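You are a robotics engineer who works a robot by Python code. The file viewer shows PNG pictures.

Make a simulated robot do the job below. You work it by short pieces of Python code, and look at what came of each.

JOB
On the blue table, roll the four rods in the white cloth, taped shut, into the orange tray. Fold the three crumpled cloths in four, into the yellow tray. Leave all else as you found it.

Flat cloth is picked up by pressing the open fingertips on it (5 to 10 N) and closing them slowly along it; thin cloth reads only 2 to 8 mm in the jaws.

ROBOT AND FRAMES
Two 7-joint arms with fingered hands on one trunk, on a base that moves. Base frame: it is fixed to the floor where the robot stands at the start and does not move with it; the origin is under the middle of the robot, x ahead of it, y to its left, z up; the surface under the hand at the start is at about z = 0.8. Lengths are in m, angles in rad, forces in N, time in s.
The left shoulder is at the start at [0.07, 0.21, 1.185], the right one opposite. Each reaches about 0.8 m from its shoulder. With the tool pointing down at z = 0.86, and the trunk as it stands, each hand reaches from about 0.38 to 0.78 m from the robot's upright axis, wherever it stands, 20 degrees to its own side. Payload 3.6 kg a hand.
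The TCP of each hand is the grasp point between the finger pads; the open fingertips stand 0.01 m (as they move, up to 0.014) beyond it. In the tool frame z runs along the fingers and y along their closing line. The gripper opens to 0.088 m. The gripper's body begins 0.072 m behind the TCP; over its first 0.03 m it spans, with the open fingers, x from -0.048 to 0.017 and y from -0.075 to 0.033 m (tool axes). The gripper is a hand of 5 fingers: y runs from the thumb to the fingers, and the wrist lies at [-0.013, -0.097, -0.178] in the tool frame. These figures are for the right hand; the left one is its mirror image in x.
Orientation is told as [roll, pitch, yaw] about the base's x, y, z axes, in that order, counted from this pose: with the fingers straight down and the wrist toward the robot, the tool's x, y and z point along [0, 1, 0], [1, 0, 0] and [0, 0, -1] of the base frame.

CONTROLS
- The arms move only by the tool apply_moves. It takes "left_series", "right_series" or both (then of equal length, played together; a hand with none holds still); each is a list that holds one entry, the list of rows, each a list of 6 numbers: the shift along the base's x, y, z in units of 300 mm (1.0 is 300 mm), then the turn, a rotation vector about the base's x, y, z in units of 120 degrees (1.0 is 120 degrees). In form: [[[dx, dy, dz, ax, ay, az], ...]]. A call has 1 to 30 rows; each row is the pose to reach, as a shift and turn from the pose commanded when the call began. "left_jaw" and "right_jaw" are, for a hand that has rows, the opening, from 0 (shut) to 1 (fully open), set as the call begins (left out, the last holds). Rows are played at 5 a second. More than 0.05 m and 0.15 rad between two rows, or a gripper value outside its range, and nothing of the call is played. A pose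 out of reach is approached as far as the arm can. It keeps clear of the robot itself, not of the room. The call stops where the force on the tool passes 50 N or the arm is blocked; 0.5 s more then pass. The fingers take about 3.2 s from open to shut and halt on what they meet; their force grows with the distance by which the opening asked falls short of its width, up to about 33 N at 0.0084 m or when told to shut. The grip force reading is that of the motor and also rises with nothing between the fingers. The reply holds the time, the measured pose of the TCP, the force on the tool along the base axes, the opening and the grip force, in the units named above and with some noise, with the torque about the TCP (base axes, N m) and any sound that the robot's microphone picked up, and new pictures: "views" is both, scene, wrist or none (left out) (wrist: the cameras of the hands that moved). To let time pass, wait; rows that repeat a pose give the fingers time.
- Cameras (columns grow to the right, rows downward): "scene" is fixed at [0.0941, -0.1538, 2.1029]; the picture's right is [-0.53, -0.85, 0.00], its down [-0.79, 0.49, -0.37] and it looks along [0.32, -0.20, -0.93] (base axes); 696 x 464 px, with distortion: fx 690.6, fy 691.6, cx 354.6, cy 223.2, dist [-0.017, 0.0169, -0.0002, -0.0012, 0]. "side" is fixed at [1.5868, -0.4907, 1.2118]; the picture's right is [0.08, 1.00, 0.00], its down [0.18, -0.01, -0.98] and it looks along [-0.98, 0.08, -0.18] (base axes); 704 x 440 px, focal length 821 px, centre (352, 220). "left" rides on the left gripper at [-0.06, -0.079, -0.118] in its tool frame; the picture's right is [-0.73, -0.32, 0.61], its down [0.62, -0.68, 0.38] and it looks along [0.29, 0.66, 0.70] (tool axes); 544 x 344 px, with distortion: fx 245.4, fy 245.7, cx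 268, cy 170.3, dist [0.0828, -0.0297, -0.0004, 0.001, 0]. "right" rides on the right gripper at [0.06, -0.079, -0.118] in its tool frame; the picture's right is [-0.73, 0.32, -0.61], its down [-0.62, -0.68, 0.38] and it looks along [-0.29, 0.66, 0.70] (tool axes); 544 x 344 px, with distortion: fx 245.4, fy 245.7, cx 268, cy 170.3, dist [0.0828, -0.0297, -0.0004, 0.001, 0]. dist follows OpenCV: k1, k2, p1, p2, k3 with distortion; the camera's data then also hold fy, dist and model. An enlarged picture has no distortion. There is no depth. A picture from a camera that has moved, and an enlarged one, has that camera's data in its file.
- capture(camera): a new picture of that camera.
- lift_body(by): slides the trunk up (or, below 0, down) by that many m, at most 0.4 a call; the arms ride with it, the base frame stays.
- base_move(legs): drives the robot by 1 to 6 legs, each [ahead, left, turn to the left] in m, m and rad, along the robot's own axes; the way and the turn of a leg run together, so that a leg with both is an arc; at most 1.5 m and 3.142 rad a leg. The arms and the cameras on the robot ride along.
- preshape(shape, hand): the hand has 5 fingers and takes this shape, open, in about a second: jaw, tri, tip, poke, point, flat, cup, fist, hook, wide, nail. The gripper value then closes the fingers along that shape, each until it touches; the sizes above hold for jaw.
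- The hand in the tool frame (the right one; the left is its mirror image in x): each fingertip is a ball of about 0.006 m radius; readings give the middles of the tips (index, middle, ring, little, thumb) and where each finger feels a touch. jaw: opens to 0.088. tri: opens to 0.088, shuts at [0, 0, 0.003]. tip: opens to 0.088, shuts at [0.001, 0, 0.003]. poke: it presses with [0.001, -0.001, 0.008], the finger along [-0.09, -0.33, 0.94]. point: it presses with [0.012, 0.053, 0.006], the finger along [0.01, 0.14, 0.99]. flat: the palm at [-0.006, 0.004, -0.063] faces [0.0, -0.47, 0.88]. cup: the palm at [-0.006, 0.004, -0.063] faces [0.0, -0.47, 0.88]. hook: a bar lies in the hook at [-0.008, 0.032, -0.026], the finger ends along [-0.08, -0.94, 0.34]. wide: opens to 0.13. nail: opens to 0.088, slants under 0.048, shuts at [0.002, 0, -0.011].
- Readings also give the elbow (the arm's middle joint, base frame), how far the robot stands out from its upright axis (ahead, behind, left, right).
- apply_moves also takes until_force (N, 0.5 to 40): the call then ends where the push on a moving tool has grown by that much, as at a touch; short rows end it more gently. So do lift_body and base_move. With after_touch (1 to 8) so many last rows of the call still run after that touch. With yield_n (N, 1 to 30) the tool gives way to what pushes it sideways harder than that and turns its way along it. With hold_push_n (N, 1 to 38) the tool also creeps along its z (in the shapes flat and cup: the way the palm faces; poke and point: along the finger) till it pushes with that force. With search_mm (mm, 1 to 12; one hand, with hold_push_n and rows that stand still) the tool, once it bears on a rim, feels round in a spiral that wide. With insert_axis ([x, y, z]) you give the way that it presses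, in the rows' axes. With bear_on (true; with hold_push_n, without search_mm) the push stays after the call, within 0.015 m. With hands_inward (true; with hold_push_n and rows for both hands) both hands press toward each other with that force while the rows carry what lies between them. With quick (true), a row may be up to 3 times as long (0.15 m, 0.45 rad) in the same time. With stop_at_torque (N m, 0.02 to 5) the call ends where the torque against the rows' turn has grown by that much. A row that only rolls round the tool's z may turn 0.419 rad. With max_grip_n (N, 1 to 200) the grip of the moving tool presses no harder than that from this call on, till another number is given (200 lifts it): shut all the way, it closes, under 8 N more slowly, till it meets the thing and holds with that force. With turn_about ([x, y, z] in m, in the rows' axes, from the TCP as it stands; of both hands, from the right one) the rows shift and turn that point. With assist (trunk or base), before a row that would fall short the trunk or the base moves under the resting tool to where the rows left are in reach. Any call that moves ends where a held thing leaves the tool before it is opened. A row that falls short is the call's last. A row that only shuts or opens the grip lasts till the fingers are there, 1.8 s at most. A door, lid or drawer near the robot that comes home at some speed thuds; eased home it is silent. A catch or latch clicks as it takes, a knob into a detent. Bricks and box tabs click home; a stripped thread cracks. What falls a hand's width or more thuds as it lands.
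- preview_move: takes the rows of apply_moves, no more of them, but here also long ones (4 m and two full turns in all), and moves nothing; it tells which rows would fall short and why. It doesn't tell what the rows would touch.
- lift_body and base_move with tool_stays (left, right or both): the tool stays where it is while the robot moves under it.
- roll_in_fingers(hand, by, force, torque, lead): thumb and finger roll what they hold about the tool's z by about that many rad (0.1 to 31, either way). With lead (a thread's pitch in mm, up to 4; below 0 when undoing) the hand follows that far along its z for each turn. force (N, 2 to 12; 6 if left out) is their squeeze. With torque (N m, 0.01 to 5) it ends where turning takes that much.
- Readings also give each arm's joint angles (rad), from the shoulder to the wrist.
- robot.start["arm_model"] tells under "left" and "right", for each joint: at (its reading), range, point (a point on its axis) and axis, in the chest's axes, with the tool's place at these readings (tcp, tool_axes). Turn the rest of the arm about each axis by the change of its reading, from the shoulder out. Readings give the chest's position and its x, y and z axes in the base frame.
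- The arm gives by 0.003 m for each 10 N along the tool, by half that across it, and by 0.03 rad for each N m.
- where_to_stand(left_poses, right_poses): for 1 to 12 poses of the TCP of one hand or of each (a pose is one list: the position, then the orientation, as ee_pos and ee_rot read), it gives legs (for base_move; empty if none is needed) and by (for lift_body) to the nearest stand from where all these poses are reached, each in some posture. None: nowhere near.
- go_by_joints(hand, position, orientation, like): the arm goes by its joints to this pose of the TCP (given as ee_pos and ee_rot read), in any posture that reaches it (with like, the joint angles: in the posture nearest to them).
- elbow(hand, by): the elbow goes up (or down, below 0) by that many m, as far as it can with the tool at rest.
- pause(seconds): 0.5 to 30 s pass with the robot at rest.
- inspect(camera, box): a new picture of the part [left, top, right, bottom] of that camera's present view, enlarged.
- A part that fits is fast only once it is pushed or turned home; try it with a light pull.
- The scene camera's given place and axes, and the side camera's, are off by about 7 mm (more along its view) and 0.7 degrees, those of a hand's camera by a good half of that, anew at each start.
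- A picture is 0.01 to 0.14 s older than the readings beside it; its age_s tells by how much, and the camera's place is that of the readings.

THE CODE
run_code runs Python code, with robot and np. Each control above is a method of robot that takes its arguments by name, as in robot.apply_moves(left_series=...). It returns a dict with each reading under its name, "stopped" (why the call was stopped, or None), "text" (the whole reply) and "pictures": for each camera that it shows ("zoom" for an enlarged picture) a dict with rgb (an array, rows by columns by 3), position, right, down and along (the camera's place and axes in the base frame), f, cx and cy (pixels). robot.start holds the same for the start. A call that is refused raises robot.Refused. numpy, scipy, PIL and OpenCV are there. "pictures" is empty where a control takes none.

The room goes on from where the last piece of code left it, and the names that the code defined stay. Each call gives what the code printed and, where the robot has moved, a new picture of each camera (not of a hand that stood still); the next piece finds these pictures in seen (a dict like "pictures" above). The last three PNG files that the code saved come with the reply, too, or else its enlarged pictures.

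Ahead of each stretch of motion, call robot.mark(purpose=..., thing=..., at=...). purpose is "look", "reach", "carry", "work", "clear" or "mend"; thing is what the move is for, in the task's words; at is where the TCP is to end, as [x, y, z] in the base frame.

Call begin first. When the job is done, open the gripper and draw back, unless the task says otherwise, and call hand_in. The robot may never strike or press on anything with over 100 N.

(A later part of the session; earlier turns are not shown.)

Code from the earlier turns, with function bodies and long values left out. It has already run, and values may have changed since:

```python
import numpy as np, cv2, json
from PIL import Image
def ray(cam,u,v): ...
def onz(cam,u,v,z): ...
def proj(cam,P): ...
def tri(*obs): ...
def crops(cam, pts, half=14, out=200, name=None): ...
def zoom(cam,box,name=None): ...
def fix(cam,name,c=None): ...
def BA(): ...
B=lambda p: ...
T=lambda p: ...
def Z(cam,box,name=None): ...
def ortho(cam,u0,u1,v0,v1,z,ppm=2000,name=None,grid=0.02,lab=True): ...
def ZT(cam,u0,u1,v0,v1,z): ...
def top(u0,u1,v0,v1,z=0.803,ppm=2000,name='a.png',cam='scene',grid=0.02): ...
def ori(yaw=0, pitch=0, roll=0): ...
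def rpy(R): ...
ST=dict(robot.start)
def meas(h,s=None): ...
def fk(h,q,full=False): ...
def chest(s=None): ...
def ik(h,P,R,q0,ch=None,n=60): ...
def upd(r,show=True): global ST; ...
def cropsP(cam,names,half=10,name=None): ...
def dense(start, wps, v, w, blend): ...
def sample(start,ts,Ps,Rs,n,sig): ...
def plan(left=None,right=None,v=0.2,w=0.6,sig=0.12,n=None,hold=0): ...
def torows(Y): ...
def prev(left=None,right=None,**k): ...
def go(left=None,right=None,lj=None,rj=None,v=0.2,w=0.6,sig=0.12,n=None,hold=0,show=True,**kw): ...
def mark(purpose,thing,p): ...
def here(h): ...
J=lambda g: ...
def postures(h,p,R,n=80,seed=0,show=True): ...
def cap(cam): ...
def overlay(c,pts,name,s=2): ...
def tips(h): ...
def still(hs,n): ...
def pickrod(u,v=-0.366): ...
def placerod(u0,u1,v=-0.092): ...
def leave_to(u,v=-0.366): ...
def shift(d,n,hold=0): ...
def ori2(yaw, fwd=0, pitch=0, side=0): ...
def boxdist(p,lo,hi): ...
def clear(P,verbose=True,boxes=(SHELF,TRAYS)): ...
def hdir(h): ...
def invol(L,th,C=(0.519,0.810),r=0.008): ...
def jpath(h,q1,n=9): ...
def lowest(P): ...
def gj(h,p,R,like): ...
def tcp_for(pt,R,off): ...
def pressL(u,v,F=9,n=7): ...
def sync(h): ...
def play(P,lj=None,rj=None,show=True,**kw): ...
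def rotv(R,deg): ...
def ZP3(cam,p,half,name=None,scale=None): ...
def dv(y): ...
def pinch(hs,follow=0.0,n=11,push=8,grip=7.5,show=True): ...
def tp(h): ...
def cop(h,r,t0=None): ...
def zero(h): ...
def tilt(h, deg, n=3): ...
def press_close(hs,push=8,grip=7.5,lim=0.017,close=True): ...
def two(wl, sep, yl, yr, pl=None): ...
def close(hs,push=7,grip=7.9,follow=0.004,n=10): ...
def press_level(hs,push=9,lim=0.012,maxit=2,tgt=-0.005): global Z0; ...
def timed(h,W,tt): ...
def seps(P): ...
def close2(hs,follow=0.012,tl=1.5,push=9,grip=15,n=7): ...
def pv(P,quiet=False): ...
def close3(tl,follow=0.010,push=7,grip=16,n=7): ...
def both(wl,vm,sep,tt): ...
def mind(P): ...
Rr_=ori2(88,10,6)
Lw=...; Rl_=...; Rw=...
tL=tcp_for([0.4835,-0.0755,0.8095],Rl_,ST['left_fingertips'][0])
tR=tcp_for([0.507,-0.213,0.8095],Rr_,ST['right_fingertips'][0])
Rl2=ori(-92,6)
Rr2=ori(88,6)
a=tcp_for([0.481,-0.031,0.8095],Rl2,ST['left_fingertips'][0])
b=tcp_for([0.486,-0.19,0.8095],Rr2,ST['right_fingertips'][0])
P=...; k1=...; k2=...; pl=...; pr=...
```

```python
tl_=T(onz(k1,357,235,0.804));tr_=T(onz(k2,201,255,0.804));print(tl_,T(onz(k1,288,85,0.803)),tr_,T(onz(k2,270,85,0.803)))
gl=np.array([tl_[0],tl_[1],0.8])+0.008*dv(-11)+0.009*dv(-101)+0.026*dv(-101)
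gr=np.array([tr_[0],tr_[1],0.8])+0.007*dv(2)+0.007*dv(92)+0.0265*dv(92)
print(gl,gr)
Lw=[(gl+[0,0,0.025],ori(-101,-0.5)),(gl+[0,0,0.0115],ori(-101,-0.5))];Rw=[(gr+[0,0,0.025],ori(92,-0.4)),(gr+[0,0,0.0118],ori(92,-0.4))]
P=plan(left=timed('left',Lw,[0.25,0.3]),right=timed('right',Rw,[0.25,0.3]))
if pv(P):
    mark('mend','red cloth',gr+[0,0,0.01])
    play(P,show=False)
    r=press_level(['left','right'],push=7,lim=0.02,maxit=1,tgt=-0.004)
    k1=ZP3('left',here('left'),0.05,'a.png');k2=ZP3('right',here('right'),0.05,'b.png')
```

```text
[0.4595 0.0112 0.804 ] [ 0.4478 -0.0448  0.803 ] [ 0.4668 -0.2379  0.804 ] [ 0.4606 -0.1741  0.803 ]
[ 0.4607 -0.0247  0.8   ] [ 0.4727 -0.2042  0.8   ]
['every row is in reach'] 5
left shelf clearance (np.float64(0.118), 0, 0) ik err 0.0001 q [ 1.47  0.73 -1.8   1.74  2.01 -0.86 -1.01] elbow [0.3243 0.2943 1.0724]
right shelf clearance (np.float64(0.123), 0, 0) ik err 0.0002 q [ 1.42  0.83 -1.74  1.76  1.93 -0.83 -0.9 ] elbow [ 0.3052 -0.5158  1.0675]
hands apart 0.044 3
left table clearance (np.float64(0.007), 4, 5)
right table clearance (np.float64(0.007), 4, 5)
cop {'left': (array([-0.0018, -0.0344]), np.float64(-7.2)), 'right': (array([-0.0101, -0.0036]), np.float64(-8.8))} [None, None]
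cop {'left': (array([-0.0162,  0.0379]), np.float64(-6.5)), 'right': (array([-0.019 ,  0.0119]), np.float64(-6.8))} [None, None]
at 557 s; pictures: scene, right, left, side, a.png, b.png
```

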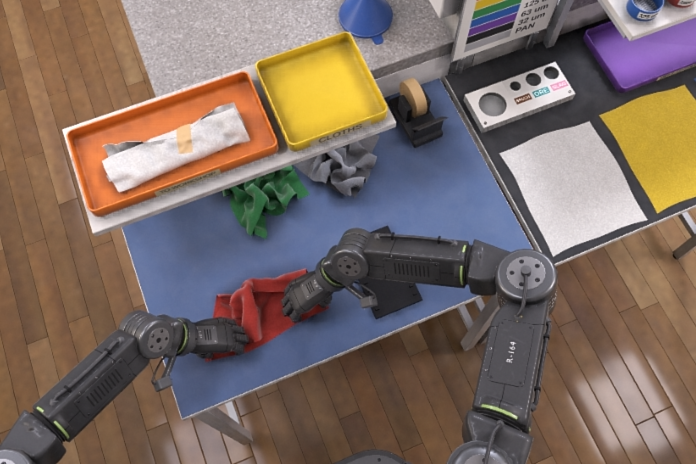

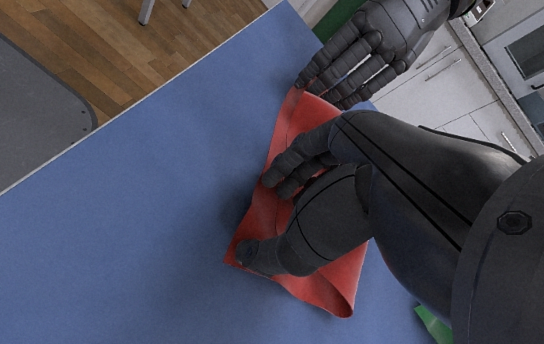

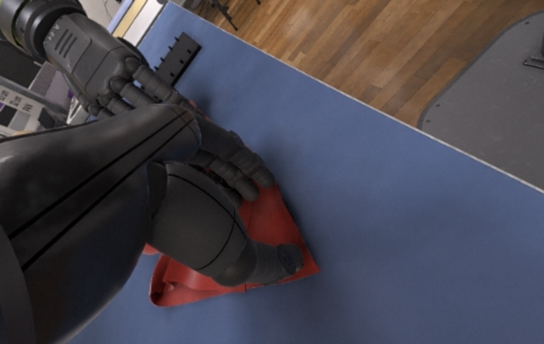

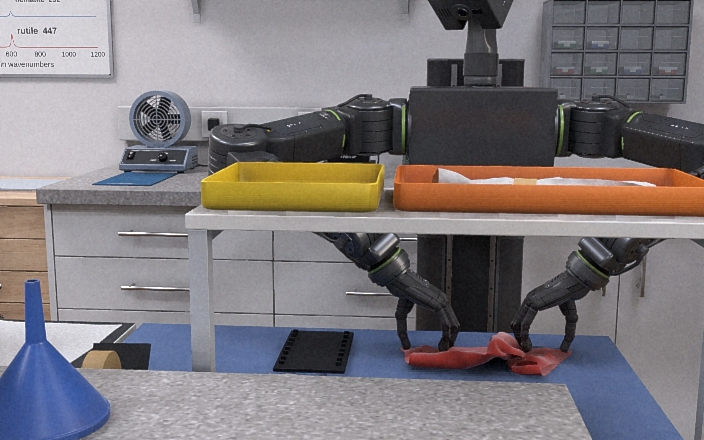

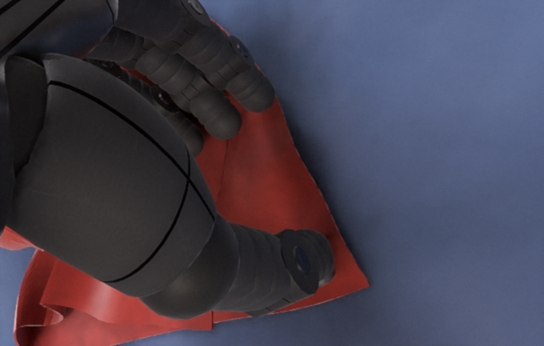

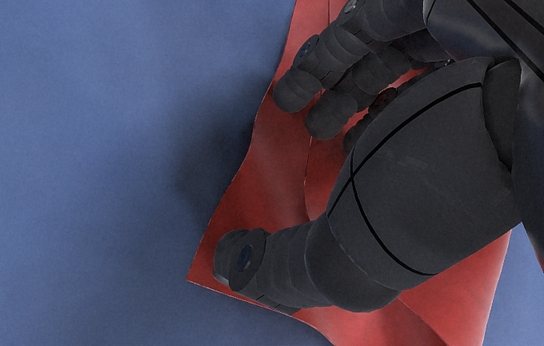

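```python
gl2=gl+[-0.003,0,0];gr2=gr+[-0.0035,0,0]
Lw=[(gl+[0,0,0.016],ori(-101,-0.3)),(gl2+[0,0,0.016],ori(-105,-0.3)),(gl2+[0,0,0.0113],ori(-105,-0.3))]
Rw=[(gr+[0,0,0.016],ori(92,-0.5)),(gr2+[0,0,0.016],ori(96,-0.5)),(gr2+[0,0,0.0113],ori(96,-0.5))]
play(plan(left=timed('left',Lw,[0.25,0.25,0.25]),right=timed('right',Rw,[0.25,0.25,0.25]),sig=0.06),show=False)
r=press_level(['left','right'],push=7,lim=0.05,maxit=0,tgt=-0.004)
k1=ZP3('left',here('left'),0.05,'a.png');k2=ZP3('right',here('right'),0.05,'b.png')
```

```text
cop {'left': (array([ 0.0028, -0.0277]), np.float64(-8.7)), 'right': (array([-0.0055, -0.0099]), np.float64(-8.8))} [None, None]
at 560 s; pictures: scene, right, left, side, a.png, b.png
```

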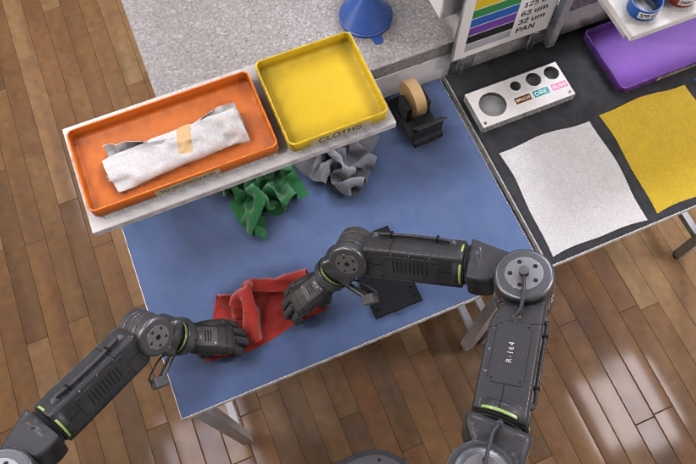

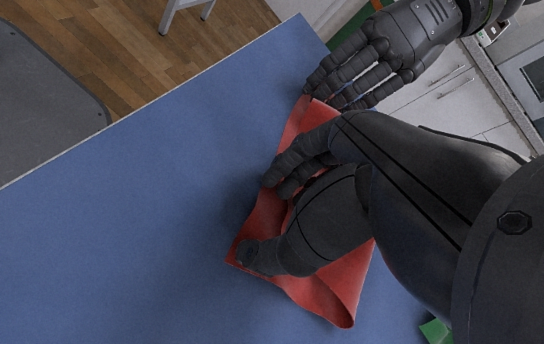

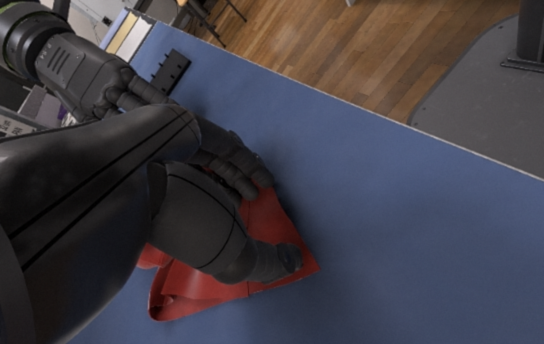

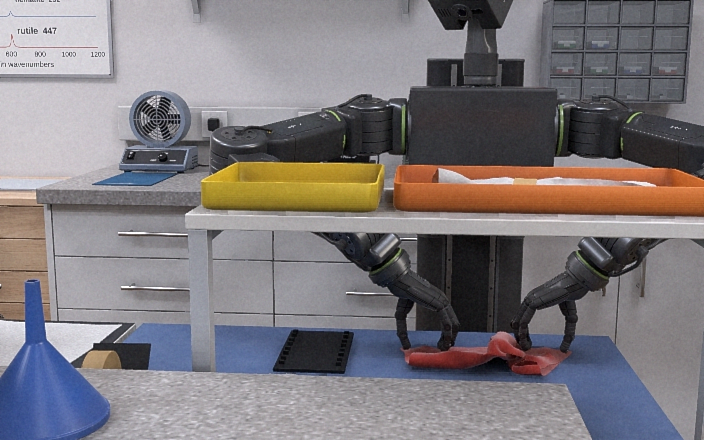

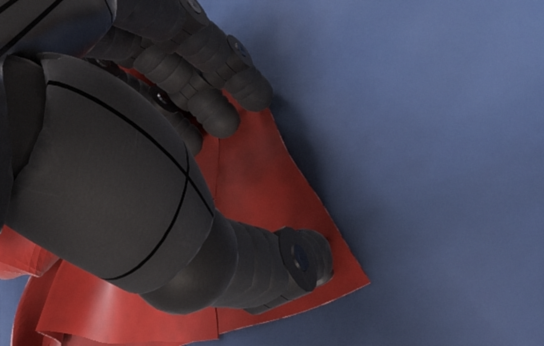

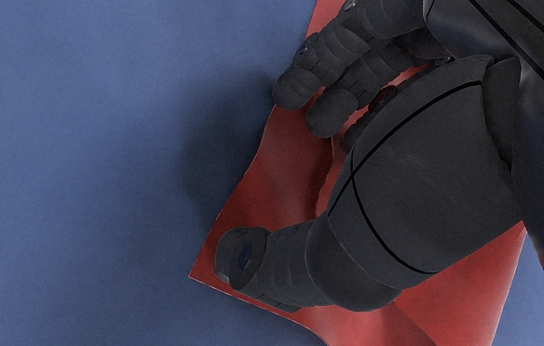

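```python
r=close3({'left':(-0.5,0),'right':(0,0.4)},follow=0.013,push=7,grip=16,n=7)
pl=here('left');pr=here('right')
Lw=[(pl+[-0.003,0.001,0.02],ori(-103,-1)),([0.45,-0.036,0.865],ori(-94,-2))];Rw=[(pr+[-0.003,-0.001,0.02],ori(95,-1)),([0.455,-0.193,0.865],ori(90,-2))]
P=plan(left=timed('left',Lw,[0.5,0.5]),right=timed('right',Rw,[0.5,0.5]));seps(P)
if pv(P):
    mark('work','red cloth',Rw[-1][0]);r=play(P)
k1=ZP3('left',here('left')+[0,0,-0.01],0.06,'a.png');k2=ZP3('right',here('right')+[0,0,-0.01],0.06,'b.png')
```

```text
t=562.1 stop=None
  l [ 0.4539 -0.0385  0.8107] ypr [-105.2   -0.6    0.1] F [-1.7 -3.1  5.4] gap 0.0117 grip 14.3
  r [ 0.4673 -0.1908  0.8112] ypr [96.  -0.9 -0.2] F [-0.1  3.6  6. ] gap 0.0112 grip 14.7
left [[-0.0047, 0.0053, 0.0023], [0.0102, 0.0044, 0.0035], [0.0225, -0.0006, 0.0012], [0.0364, 0.0018, -0.0101], [-0.0001, -0.0237, 0.0016]]
right [[0.0055, 0.0052, 0.004], [-0.0088, 0.0062, 0.0038], [-0.0232, -0.0006, 0.0009], [-0.0353, -0.0001, -0.0105], [-0.0008, -0.0242, 0.0035]]
sep [0.153 0.154 0.154 0.155 0.156 0.157 0.157]
['every row is in reach'] 7
left shelf clearance (np.float64(0.127), 2, 0) ik err 0.0001 q [ 1.56  0.78 -1.77  1.88  1.96 -0.83 -0.76] elbow [0.3144 0.3071 1.0968]
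right shelf clearance (np.float64(0.127), 1, 0) ik err 0.0001 q [ 1.52  0.88 -1.72  1.9   1.93 -0.85 -0.74] elbow [ 0.2956 -0.527   1.0909]
hands apart 0.017 0
left table clearance (np.float64(0.006), 0, 5)
right table clearance (np.float64(0.007), 0, 5)
t=563.8 stop=stopped in row 5 (right hand): the held thing left the tool; the commanded pose is now the measured one
  l [ 0.4508 -0.0354  0.8459] ypr [-98.5  -1.7   0.2] F [-0.2 -1.  -0.8] gap 0.0000 grip 16.1
  r [ 0.4607 -0.1944  0.846 ] ypr [92.2 -1.5  0.2] F [-0.1  0.1 -0.7] gap 0.0002 grip 4.5
   ['stopped in row 5 (right hand): the held thing left the tool; the commanded pose is now the measured one']
at 564 s; pictures: scene, right, left, side, a.png, b.png
```

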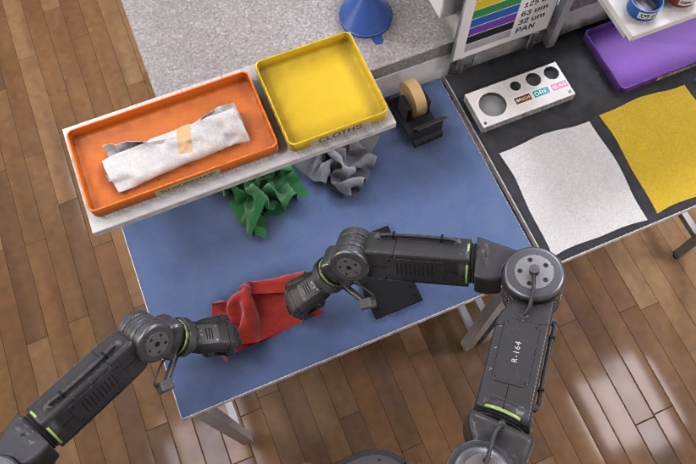

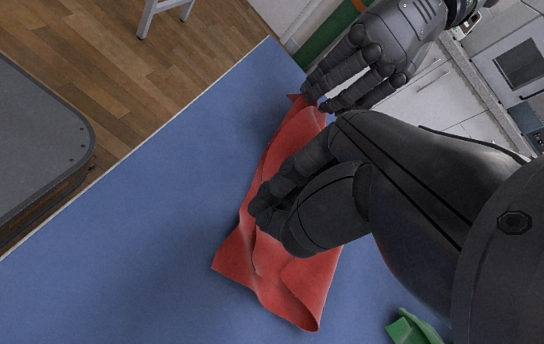

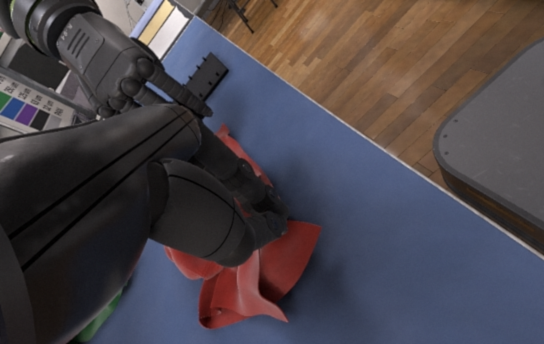

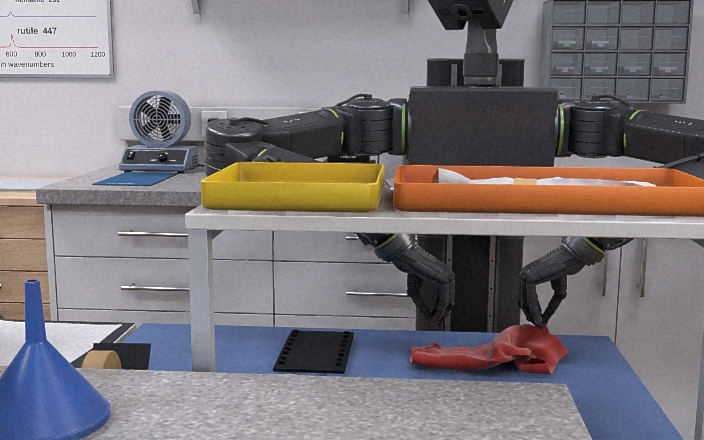

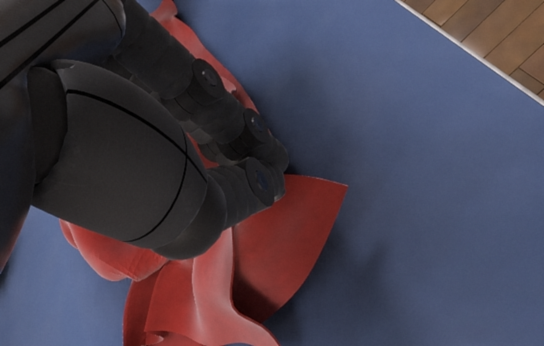

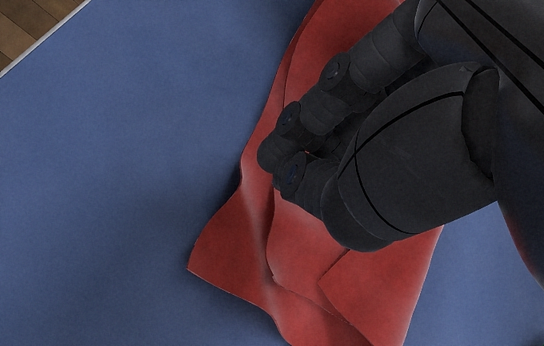

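```python
print(ST['left_fingertips'])
k3=ZP3('right',here('left')+[0,0,-0.01],0.04,'a.png');k4=ZP3('side',here('left')+[0,0,-0.01],0.04,'b.png');k5=ZP3('left',here('left')+[0.01,0.01,-0.02],0.075,'c.png')
print(T(onz(k2,188,269,0.804)),T(onz(k2,240,182,0.806)),T(onz(k2,272,80,0.803)),T(onz(k2,273,185,0.81)))
```

```text
[[-0.0045, -0.0017, 0.0012], [0.006, 0.0002, 0.0034], [0.0226, -0.0015, 0.0006], [0.0356, 0.0003, -0.0107], [-0.0018, -0.0066, 0.0001]]
[ 0.4618 -0.2228  0.804 ] [ 0.4631 -0.1853  0.806 ] [ 0.4548 -0.1303  0.803 ] [ 0.4747 -0.1795  0.81  ]
at 564 s; pictures: a.png, b.png, c.png
```

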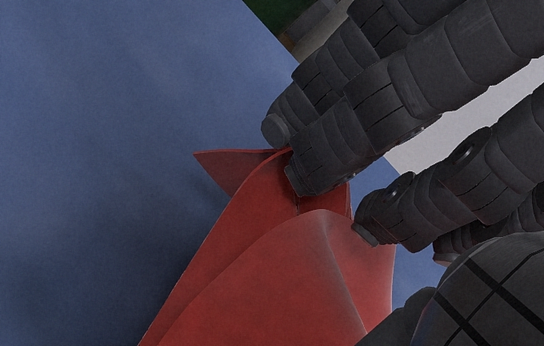

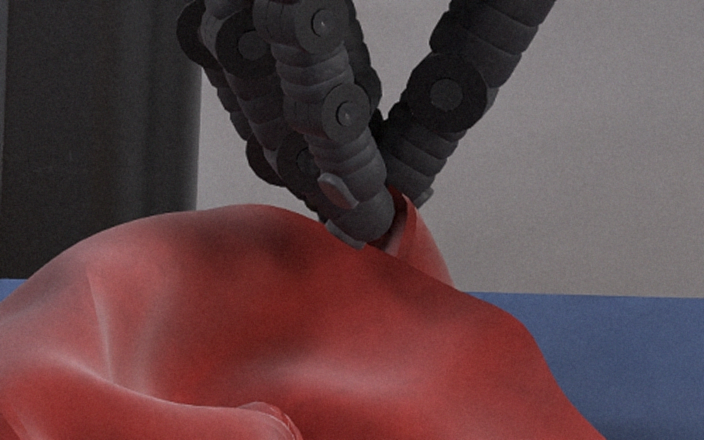

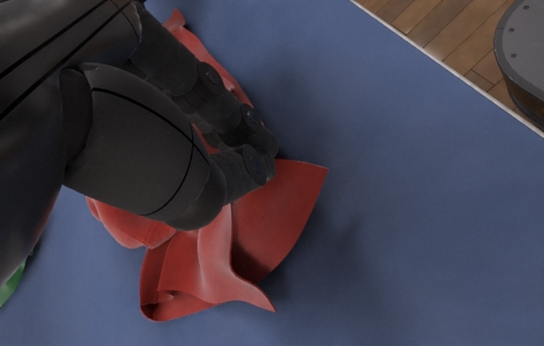

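```python
def close4(tl,follow=0.006,push=7,grip=16,n=5,push2=2.5):
    hs=list(tl);kw={('lj' if h=='left' else 'rj'):0 for h in hs};P={}
    for h in hs:
        Y=shift(hdir(h)*follow,n);a,b=tl[h]
        Y[:,3:]=tilt(h,1,n)[:,3:]*np.interp(np.arange(n),[0,1,n-1],[a,a,b])[:,None];P[h]=Y
    r=play(P,hold_push_n=push,max_grip_n=grip,show=False,**kw)
    def span(h): f=np.array(ST[h+'_fingertips']);return min(f[0,1],f[1,1])-f[4,1]
    print({h:(np.array(ST[h+'_fingertips'])[[0,1,4],1:].round(4).tolist(),r[h+'_grip_force']) for h in hs})
    for it in range(2):
        if all(span(h)<0.0155 and ST[h+'_grip_force']>0.8*grip for h in hs): break
        r=play(still(hs,3),hold_push_n=push2,show=False,**kw)
        print({h:(np.array(ST[h+'_fingertips'])[[0,1,4],1:].round(4).tolist(),r[h+'_grip_force']) for h in hs})
    return upd(r)
Rq=ori2(93,11,-1.6)
gr=np.array([0.4685,-0.1925,0.8])
P=plan(right=timed('right',[(gr+[0,0,0.032],Rq),(gr+[0,0,0.0125],Rq)],[1.1,0.4]))
if pv(P):
    mark('mend','red cloth',gr+[0,0,0.011])
    play(P,rj=J(0.037),show=False)
    r=press_level(['right'],push=6,lim=0.016,maxit=1,tgt=-0.002);print(tp('right'))
    k2=ZP3('right',here('right'),0.05,'b.png')
```

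```text
['every row is in reach'] 10
right shelf clearance (np.float64(0.132), 0, 0) ik err 0.0001 q [ 1.42  0.87 -1.77  1.91  1.68 -0.67 -0.79] elbow [ 0.2952 -0.5265  1.0686]
right table clearance (np.float64(0.01), 9, 5)
cop {'right': (array([ 0.0095, -0.012 ]), np.float64(-6.1))} [[[0.0079, 0.025, 0.0107], None, None, None, [0.0036, -0.0279, 0.0103]]]
[[ 0.4627 -0.1688  0.8074]
 [ 0.4767 -0.1676  0.8087]
 [ 0.4898 -0.1666  0.8158]
 [ 0.5005 -0.1643  0.8282]
 [ 0.4705 -0.2172  0.8092]]
at 567 s; pictures: scene, right, side, b.png
```

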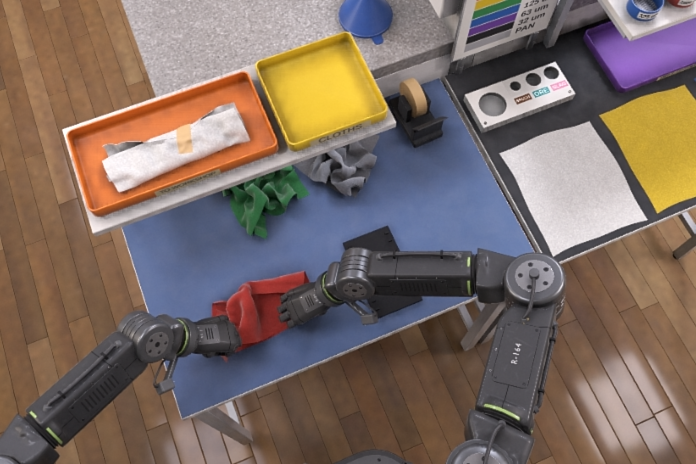

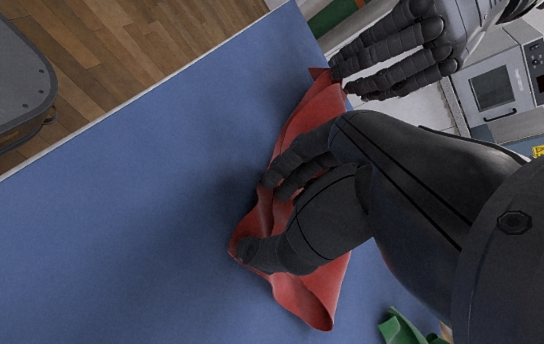

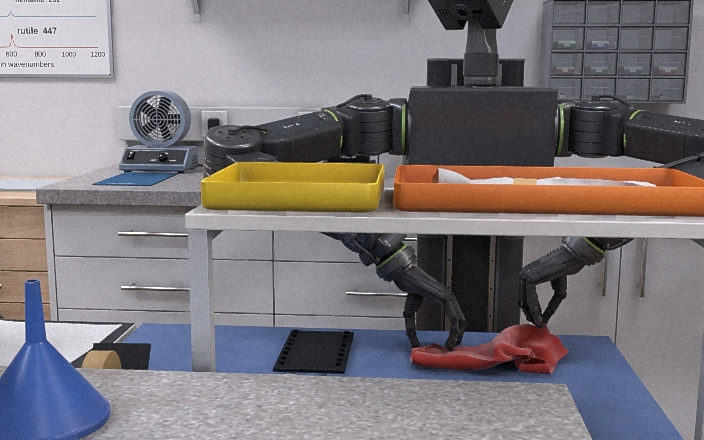

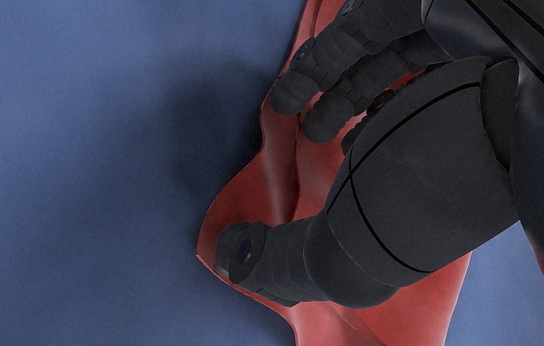

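```python
pr=here('right');Rs=ori2(93,5,6)
b=tcp_for([0.488,-0.186,0.810],Rs,ST['right_fingertips'][0])
play(plan(right=timed('right',[(pr+[0,0,0.014],Rq),(b+[0,0,0.014],Rs),(b,Rs)],[0.3,0.3,0.3]),sig=0.08),show=False)
play(still(['right'],2),hold_push_n=4,show=False)
play({'right':shift(B([0.06,0.008,0]),6)},hold_push_n=4,show=False)
pr=here('right')
r=play(plan(right=timed('right',[(pr+[0,0,0.03],Rs),([0.47,-0.1925,0.838],ori(92,-0.4))],[0.4,0.6])))
k2=ZP3('right',[0.475,-0.195,0.805],0.06,'b.png');k3=top(0.40,0.66,-0.30,0.04,0.803,2500,'c.png')
```

```text
t=572.9 stop=None
  l [ 0.4508 -0.0353  0.8456] ypr [-98.5  -1.7   0.2] F [ 0.1 -0.4 -0.9] gap 0.0000 grip 15.7
  r [ 0.47   -0.1925  0.8382] ypr [92.  -0.6  0. ] F [ 0.1  0.  -0.4] gap 0.0374 grip 0.1
at 573 s; pictures: scene, right, side, b.png, c.png
```

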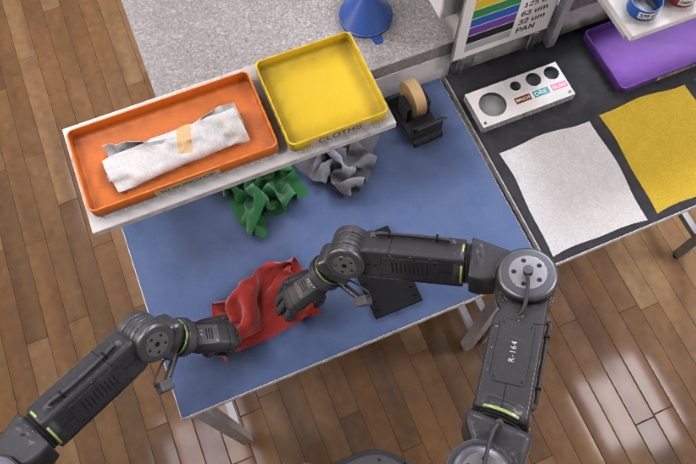

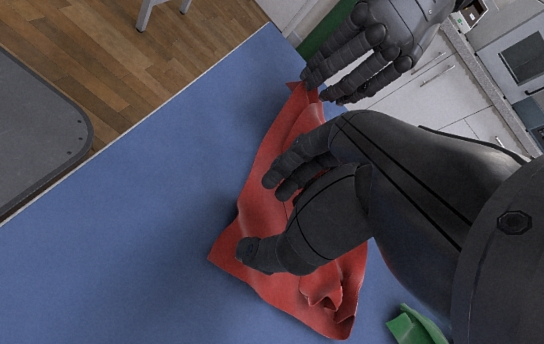

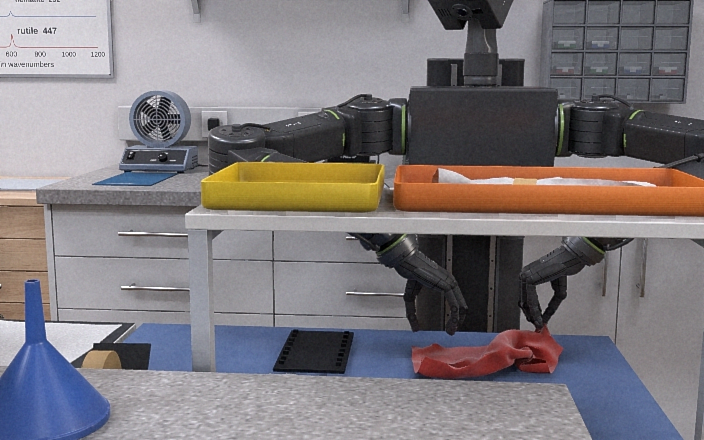

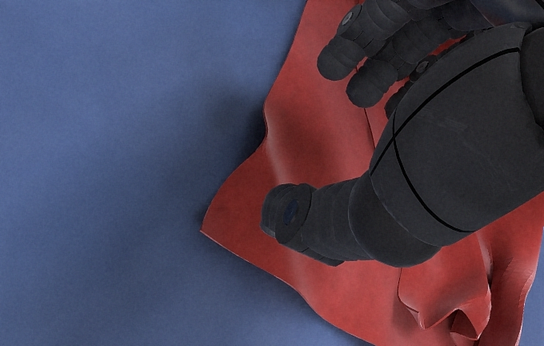

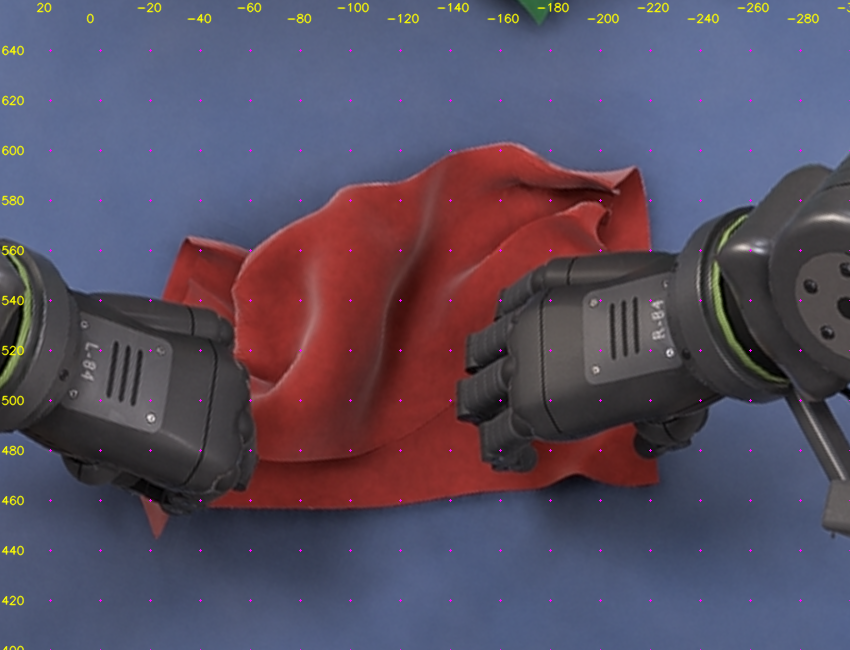

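```python
gr=np.array([0.4715,-0.1912,0.8])
play(plan(right=timed('right',[(gr+[0,0,0.0116],ori(92,-0.4))],[0.45])),show=False)
r=press_level(['right'],push=6,lim=0.02,maxit=1,tgt=-0.002)
r=close4({'right':(0,0.4)},follow=0.005,push=5.5)
k2=ZP3('right',here('right'),0.05,'b.png')
```

```text
cop {'right': (array([-0.0009, -0.0219]), np.float64(-7.1))} [None]
{'right': ([[0.012, 0.0039], [0.0028, 0.004], [-0.0246, 0.0036]], 3.2)}
{'right': ([[0.0034, 0.0039], [-0.003, 0.0026], [-0.0073, 0.0013]], 15.7)}
t=577.9 stop=None
  l [ 0.4505 -0.0353  0.8461] ypr [-98.5  -1.7   0.2] F [ 0.1 -0.3 -0.8] gap 0.0000 grip 15.5
  r [ 0.471  -0.1868  0.8103] ypr [91.9 -0.6 -0.1] F [-0.1 -0.   3.1] gap 0.0000 grip 15.7
at 578 s; pictures: scene, right, side, b.png
```

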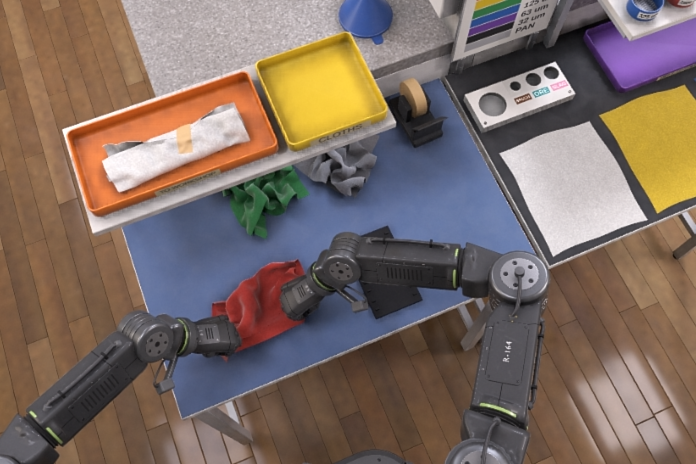

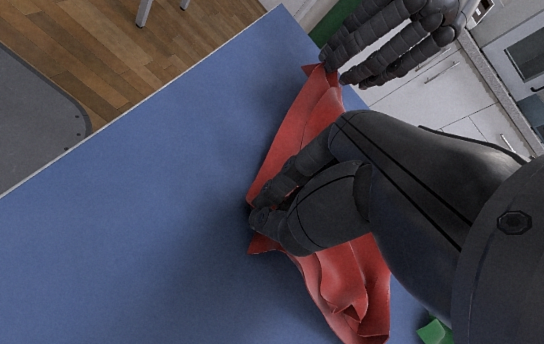

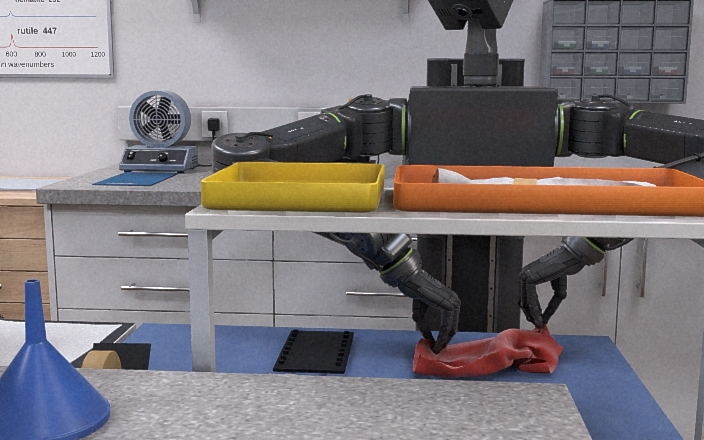

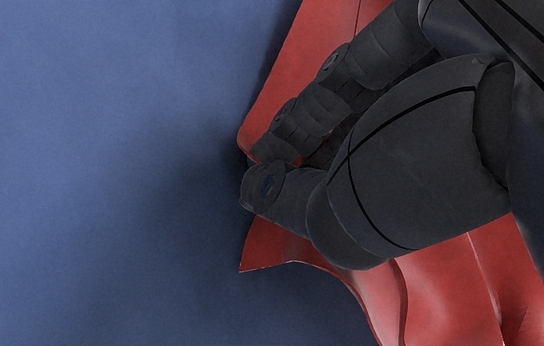

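```python
pl=here('left');pr=here('right')
Lw=[([0.452,-0.036,0.852],ori(-95,-1.5)),([0.445,-0.044,0.95],ori(-88,-3)),([0.425,-0.047,1.07],ori(-80,-4))]
Rw=[([0.466,-0.19,0.845],ori(91,-1)),([0.45,-0.201,0.95],ori(86,-3)),([0.425,-0.204,1.07],ori(80,-4))]
tt=[0.6,0.8,0.9]
P=plan(left=timed('left',Lw,tt),right=timed('right',Rw,tt));seps(P)
if pv(P):
    mark('work','red cloth',Rw[-1][0])
    r=play(P)
    k1=ZP3('side',[0.45,-0.125,0.96],0.18,'a.png');k2=ZP3('scene',[0.45,-0.125,0.92],0.16,'b.png');print(ST['left_fingertips'],ST['right_fingertips'])
```

```text
sep [0.157 0.156 0.155 0.155 0.155 0.156 0.156 0.157 0.157 0.157 0.157 0.157 0.157 0.157]
['every row is in reach'] 14
left shelf clearance (np.float64(0.131), 0, 0) ik err 0.0002 q [ 1.96  0.84 -1.59  2.01  2.08 -1.01 -0.24] elbow [0.2879 0.3199 1.1915]
right shelf clearance (np.float64(0.129), 3, 0) ik err 0.0002 q [ 1.84  0.99 -1.44  2.03  2.09 -1.13 -0.33] elbow [ 0.2646 -0.5495  1.1612]
hands apart 0.021 3
left table clearance (np.float64(0.043), 0, 5)
right table clearance (np.float64(0.008), 0, 5)
t=582.5 stop=None
  l [ 0.4255 -0.0471  1.07  ] ypr [-80.1  -4.    0.1] F [-1.6 -1.  -0.7] gap 0.0000 grip 15.6
  r [ 0.4254 -0.2038  1.0701] ypr [80.3 -4.1 -0.3] F [-0.3  1.2 -0.4] gap 0.0000 grip 16.1
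[[-0.0045, -0.0017, 0.0012], [0.006, 0.0002, 0.0034], [0.0226, -0.0015, 0.0006], [0.0356, 0.0003, -0.0107], [-0.0018, -0.0066, 0.0001]] [[0.0069, 0.0032, 0.0041], [-0.0094, -0.003, 0.0026], [-0.0232, -0.0029, 0.0006], [-0.0354, 0.0005, -0.0091], [0.0022, -0.0032, -0.0004]]
at 583 s; pictures: scene, right, left, side, a.png, b.png
```

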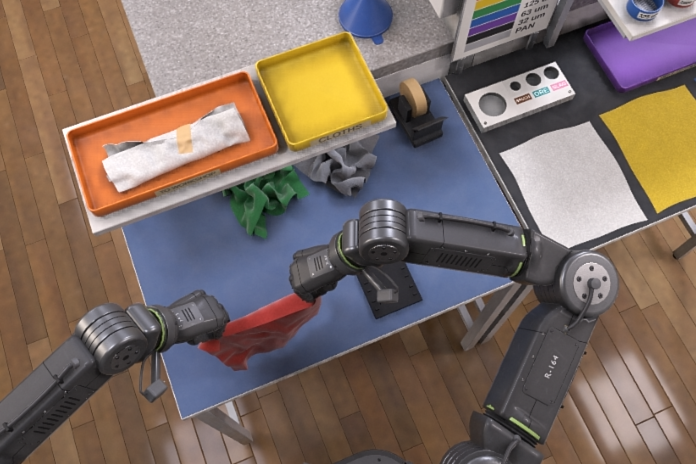

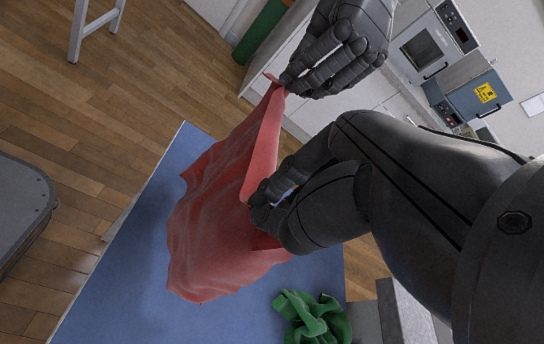

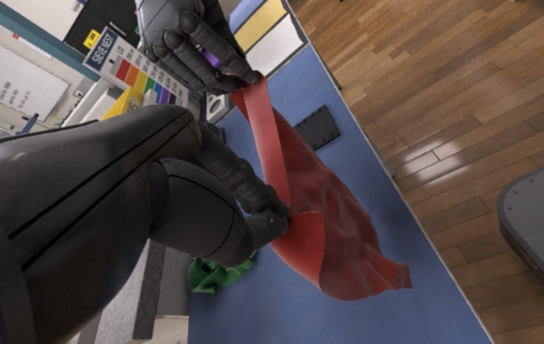

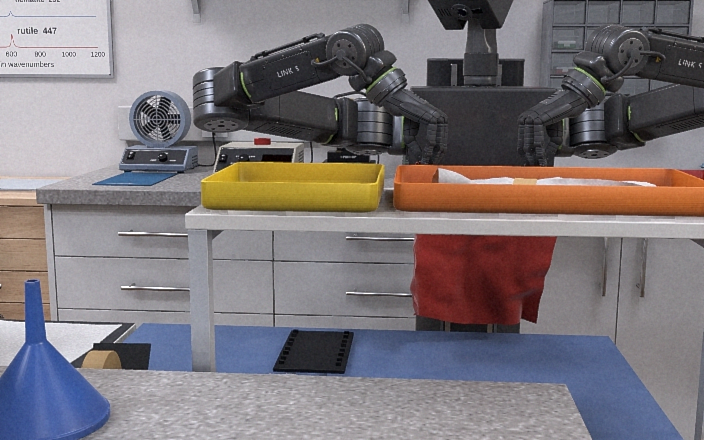

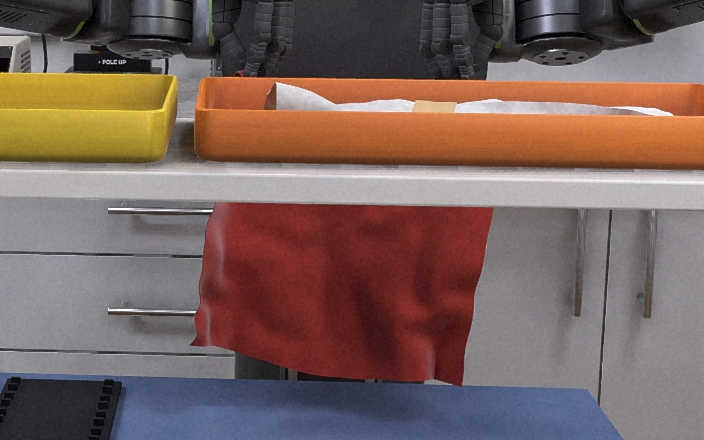

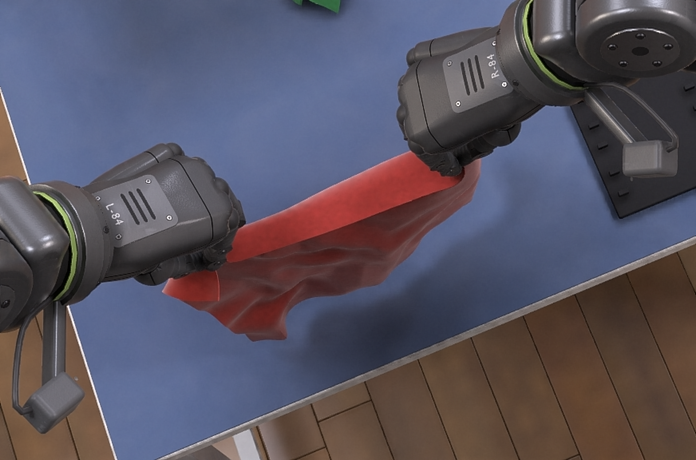

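```python
k3=ZP3('right',[0.45,-0.2,0.9],0.11,'a.png');k4=ZP3('right',here('right')+[0,0,-0.015],0.045,'b.png');k5=ZP3('side',[0.45,-0.125,0.87],0.09,'c.png')
cl_=cap('left');cr_=cap('right')
for nm,ob in dict(BR=[(cr_,200,303),(k1,191,345)],BL=[(cr_,180,175),(cl_,412,288),(k1,462,385),(k2,286,339)]).items():
    p,e=tri(*ob);print(nm,T(p).round(4),e)
```

```text
BR [ 0.4921 -0.2366  0.8681] [0.0174, 0.0174]
BL [ 0.4182 -0.0399  0.8137] [0.0051, 0.001, 0.0128, 0.0146]
at 585 s; pictures: a.png, b.png, c.png
```

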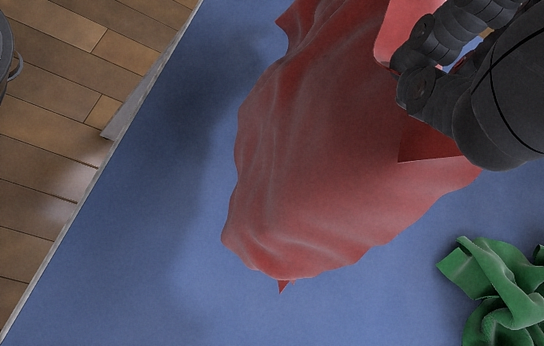

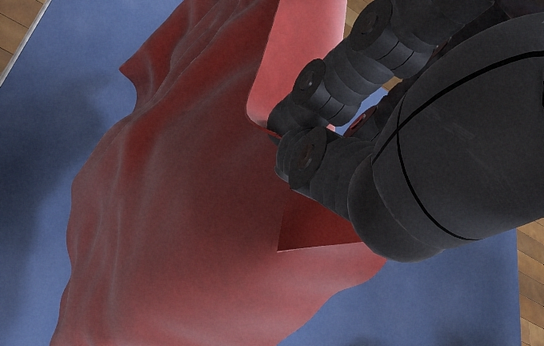

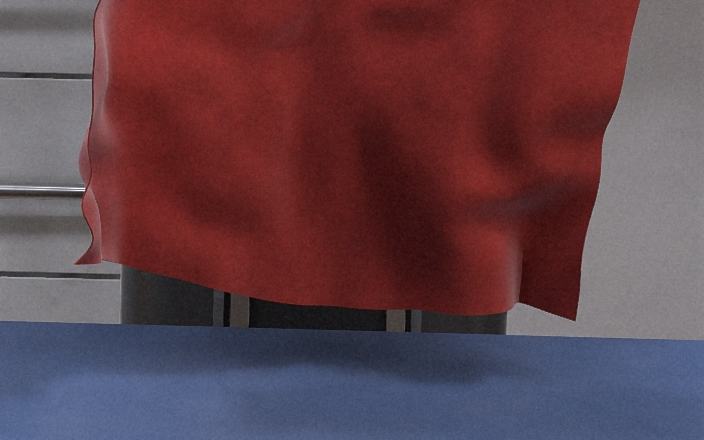

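```python
Lw=[([0.42,-0.049,1.065],ori(-78,-4))];Rw=[([0.42,-0.203,1.045],ori2(55,-5,-4))]
P=plan(left=timed('left',Lw,[0.8]),right=timed('right',Rw,[0.8]));seps(P)
if pv(P):
    r=play(P)
    k1=ZP3('side',[0.45,-0.125,0.87],0.1,'a.png');k2=ZP3('scene',[0.45,-0.125,0.92],0.16,'b.png')
```

```text
sep [0.157 0.156 0.156 0.155 0.155 0.155]
['every row is in reach'] 6
left shelf clearance (np.float64(0.187), 0, 5) ik err 0.0001 q [ 1.97  0.85 -1.6   2.05  2.04 -0.98 -0.17] elbow [0.2861 0.3218 1.1909]
right shelf clearance (np.float64(0.175), 5, 5) ik err 0.0002 q [ 1.9   1.02 -1.54  2.2   1.79 -1.06  0.29] elbow [ 0.253  -0.5568  1.1677]
hands apart 0.03 0
left table clearance (np.float64(0.263), 5, 5)
right table clearance (np.float64(0.24), 5, 5)
t=586.6 stop=None
  l [ 0.42   -0.0488  1.065 ] ypr [-77.9  -3.9  -0.1] F [ 0.1 -1.6 -0.6] gap 0.0000 grip 16.0
  r [ 0.4204 -0.2025  1.0443] ypr [54.8 -1.2  4. ] F [0.1 0.5 0.1] gap 0.0000 grip 16.0
at 587 s; pictures: scene, right, left, side, a.png, b.png
```

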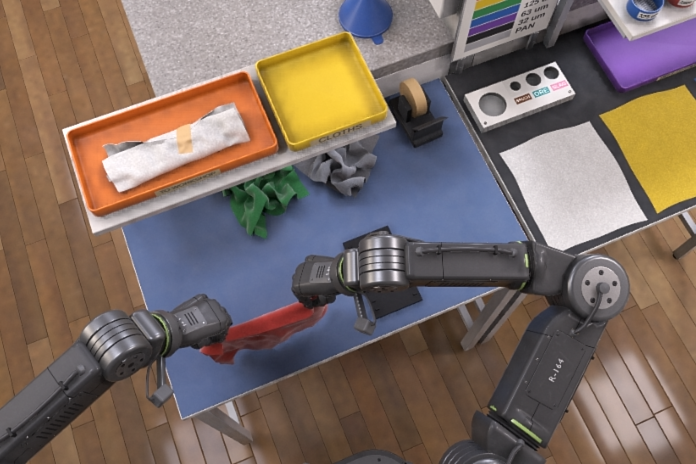

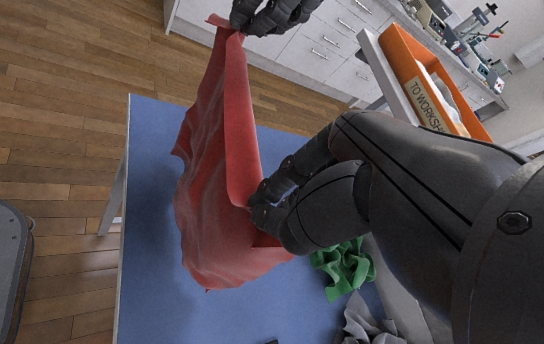

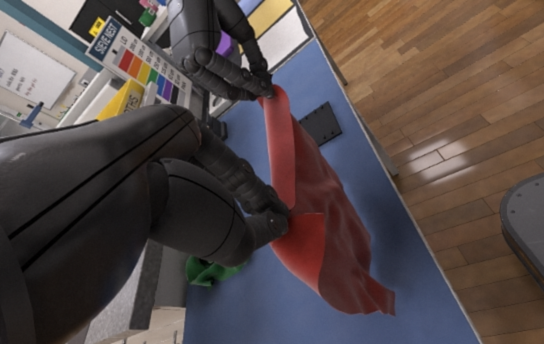

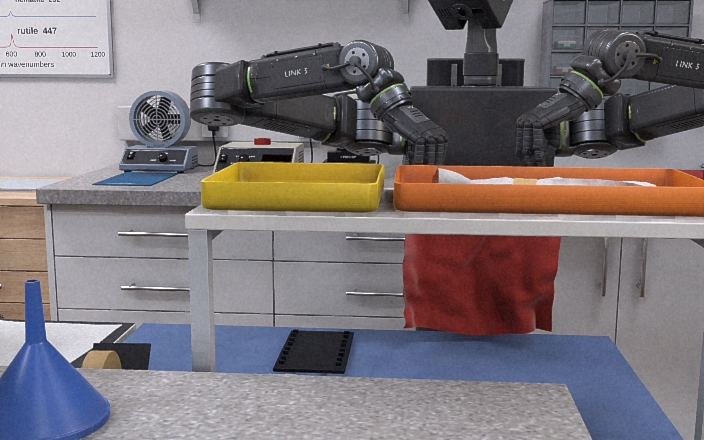

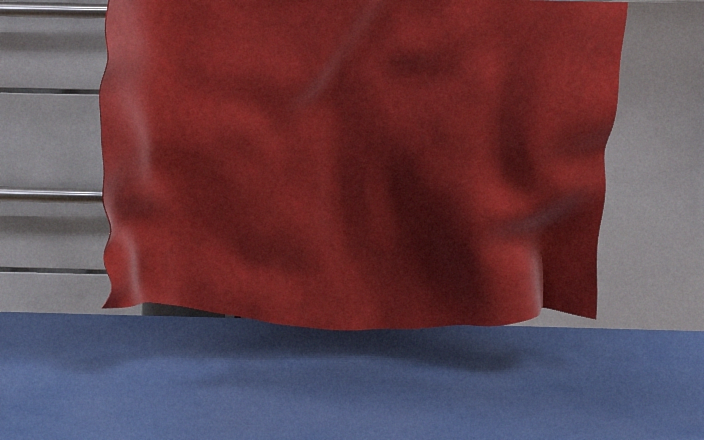

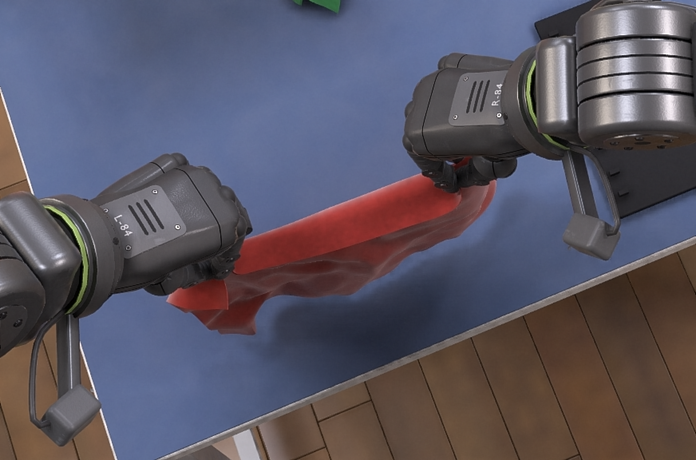

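```python
c=cap('scene');Image.fromarray(c['rgb']).resize((1392,928)).save('a.png')
c=cap('side');Image.fromarray(c['rgb']).resize((1408,880)).save('b.png')
print(here('left'),here('right'))
```

```text
[ 0.42  -0.049  1.065] [ 0.42  -0.203  1.045]
at 587 s; pictures: a.png, b.png
```

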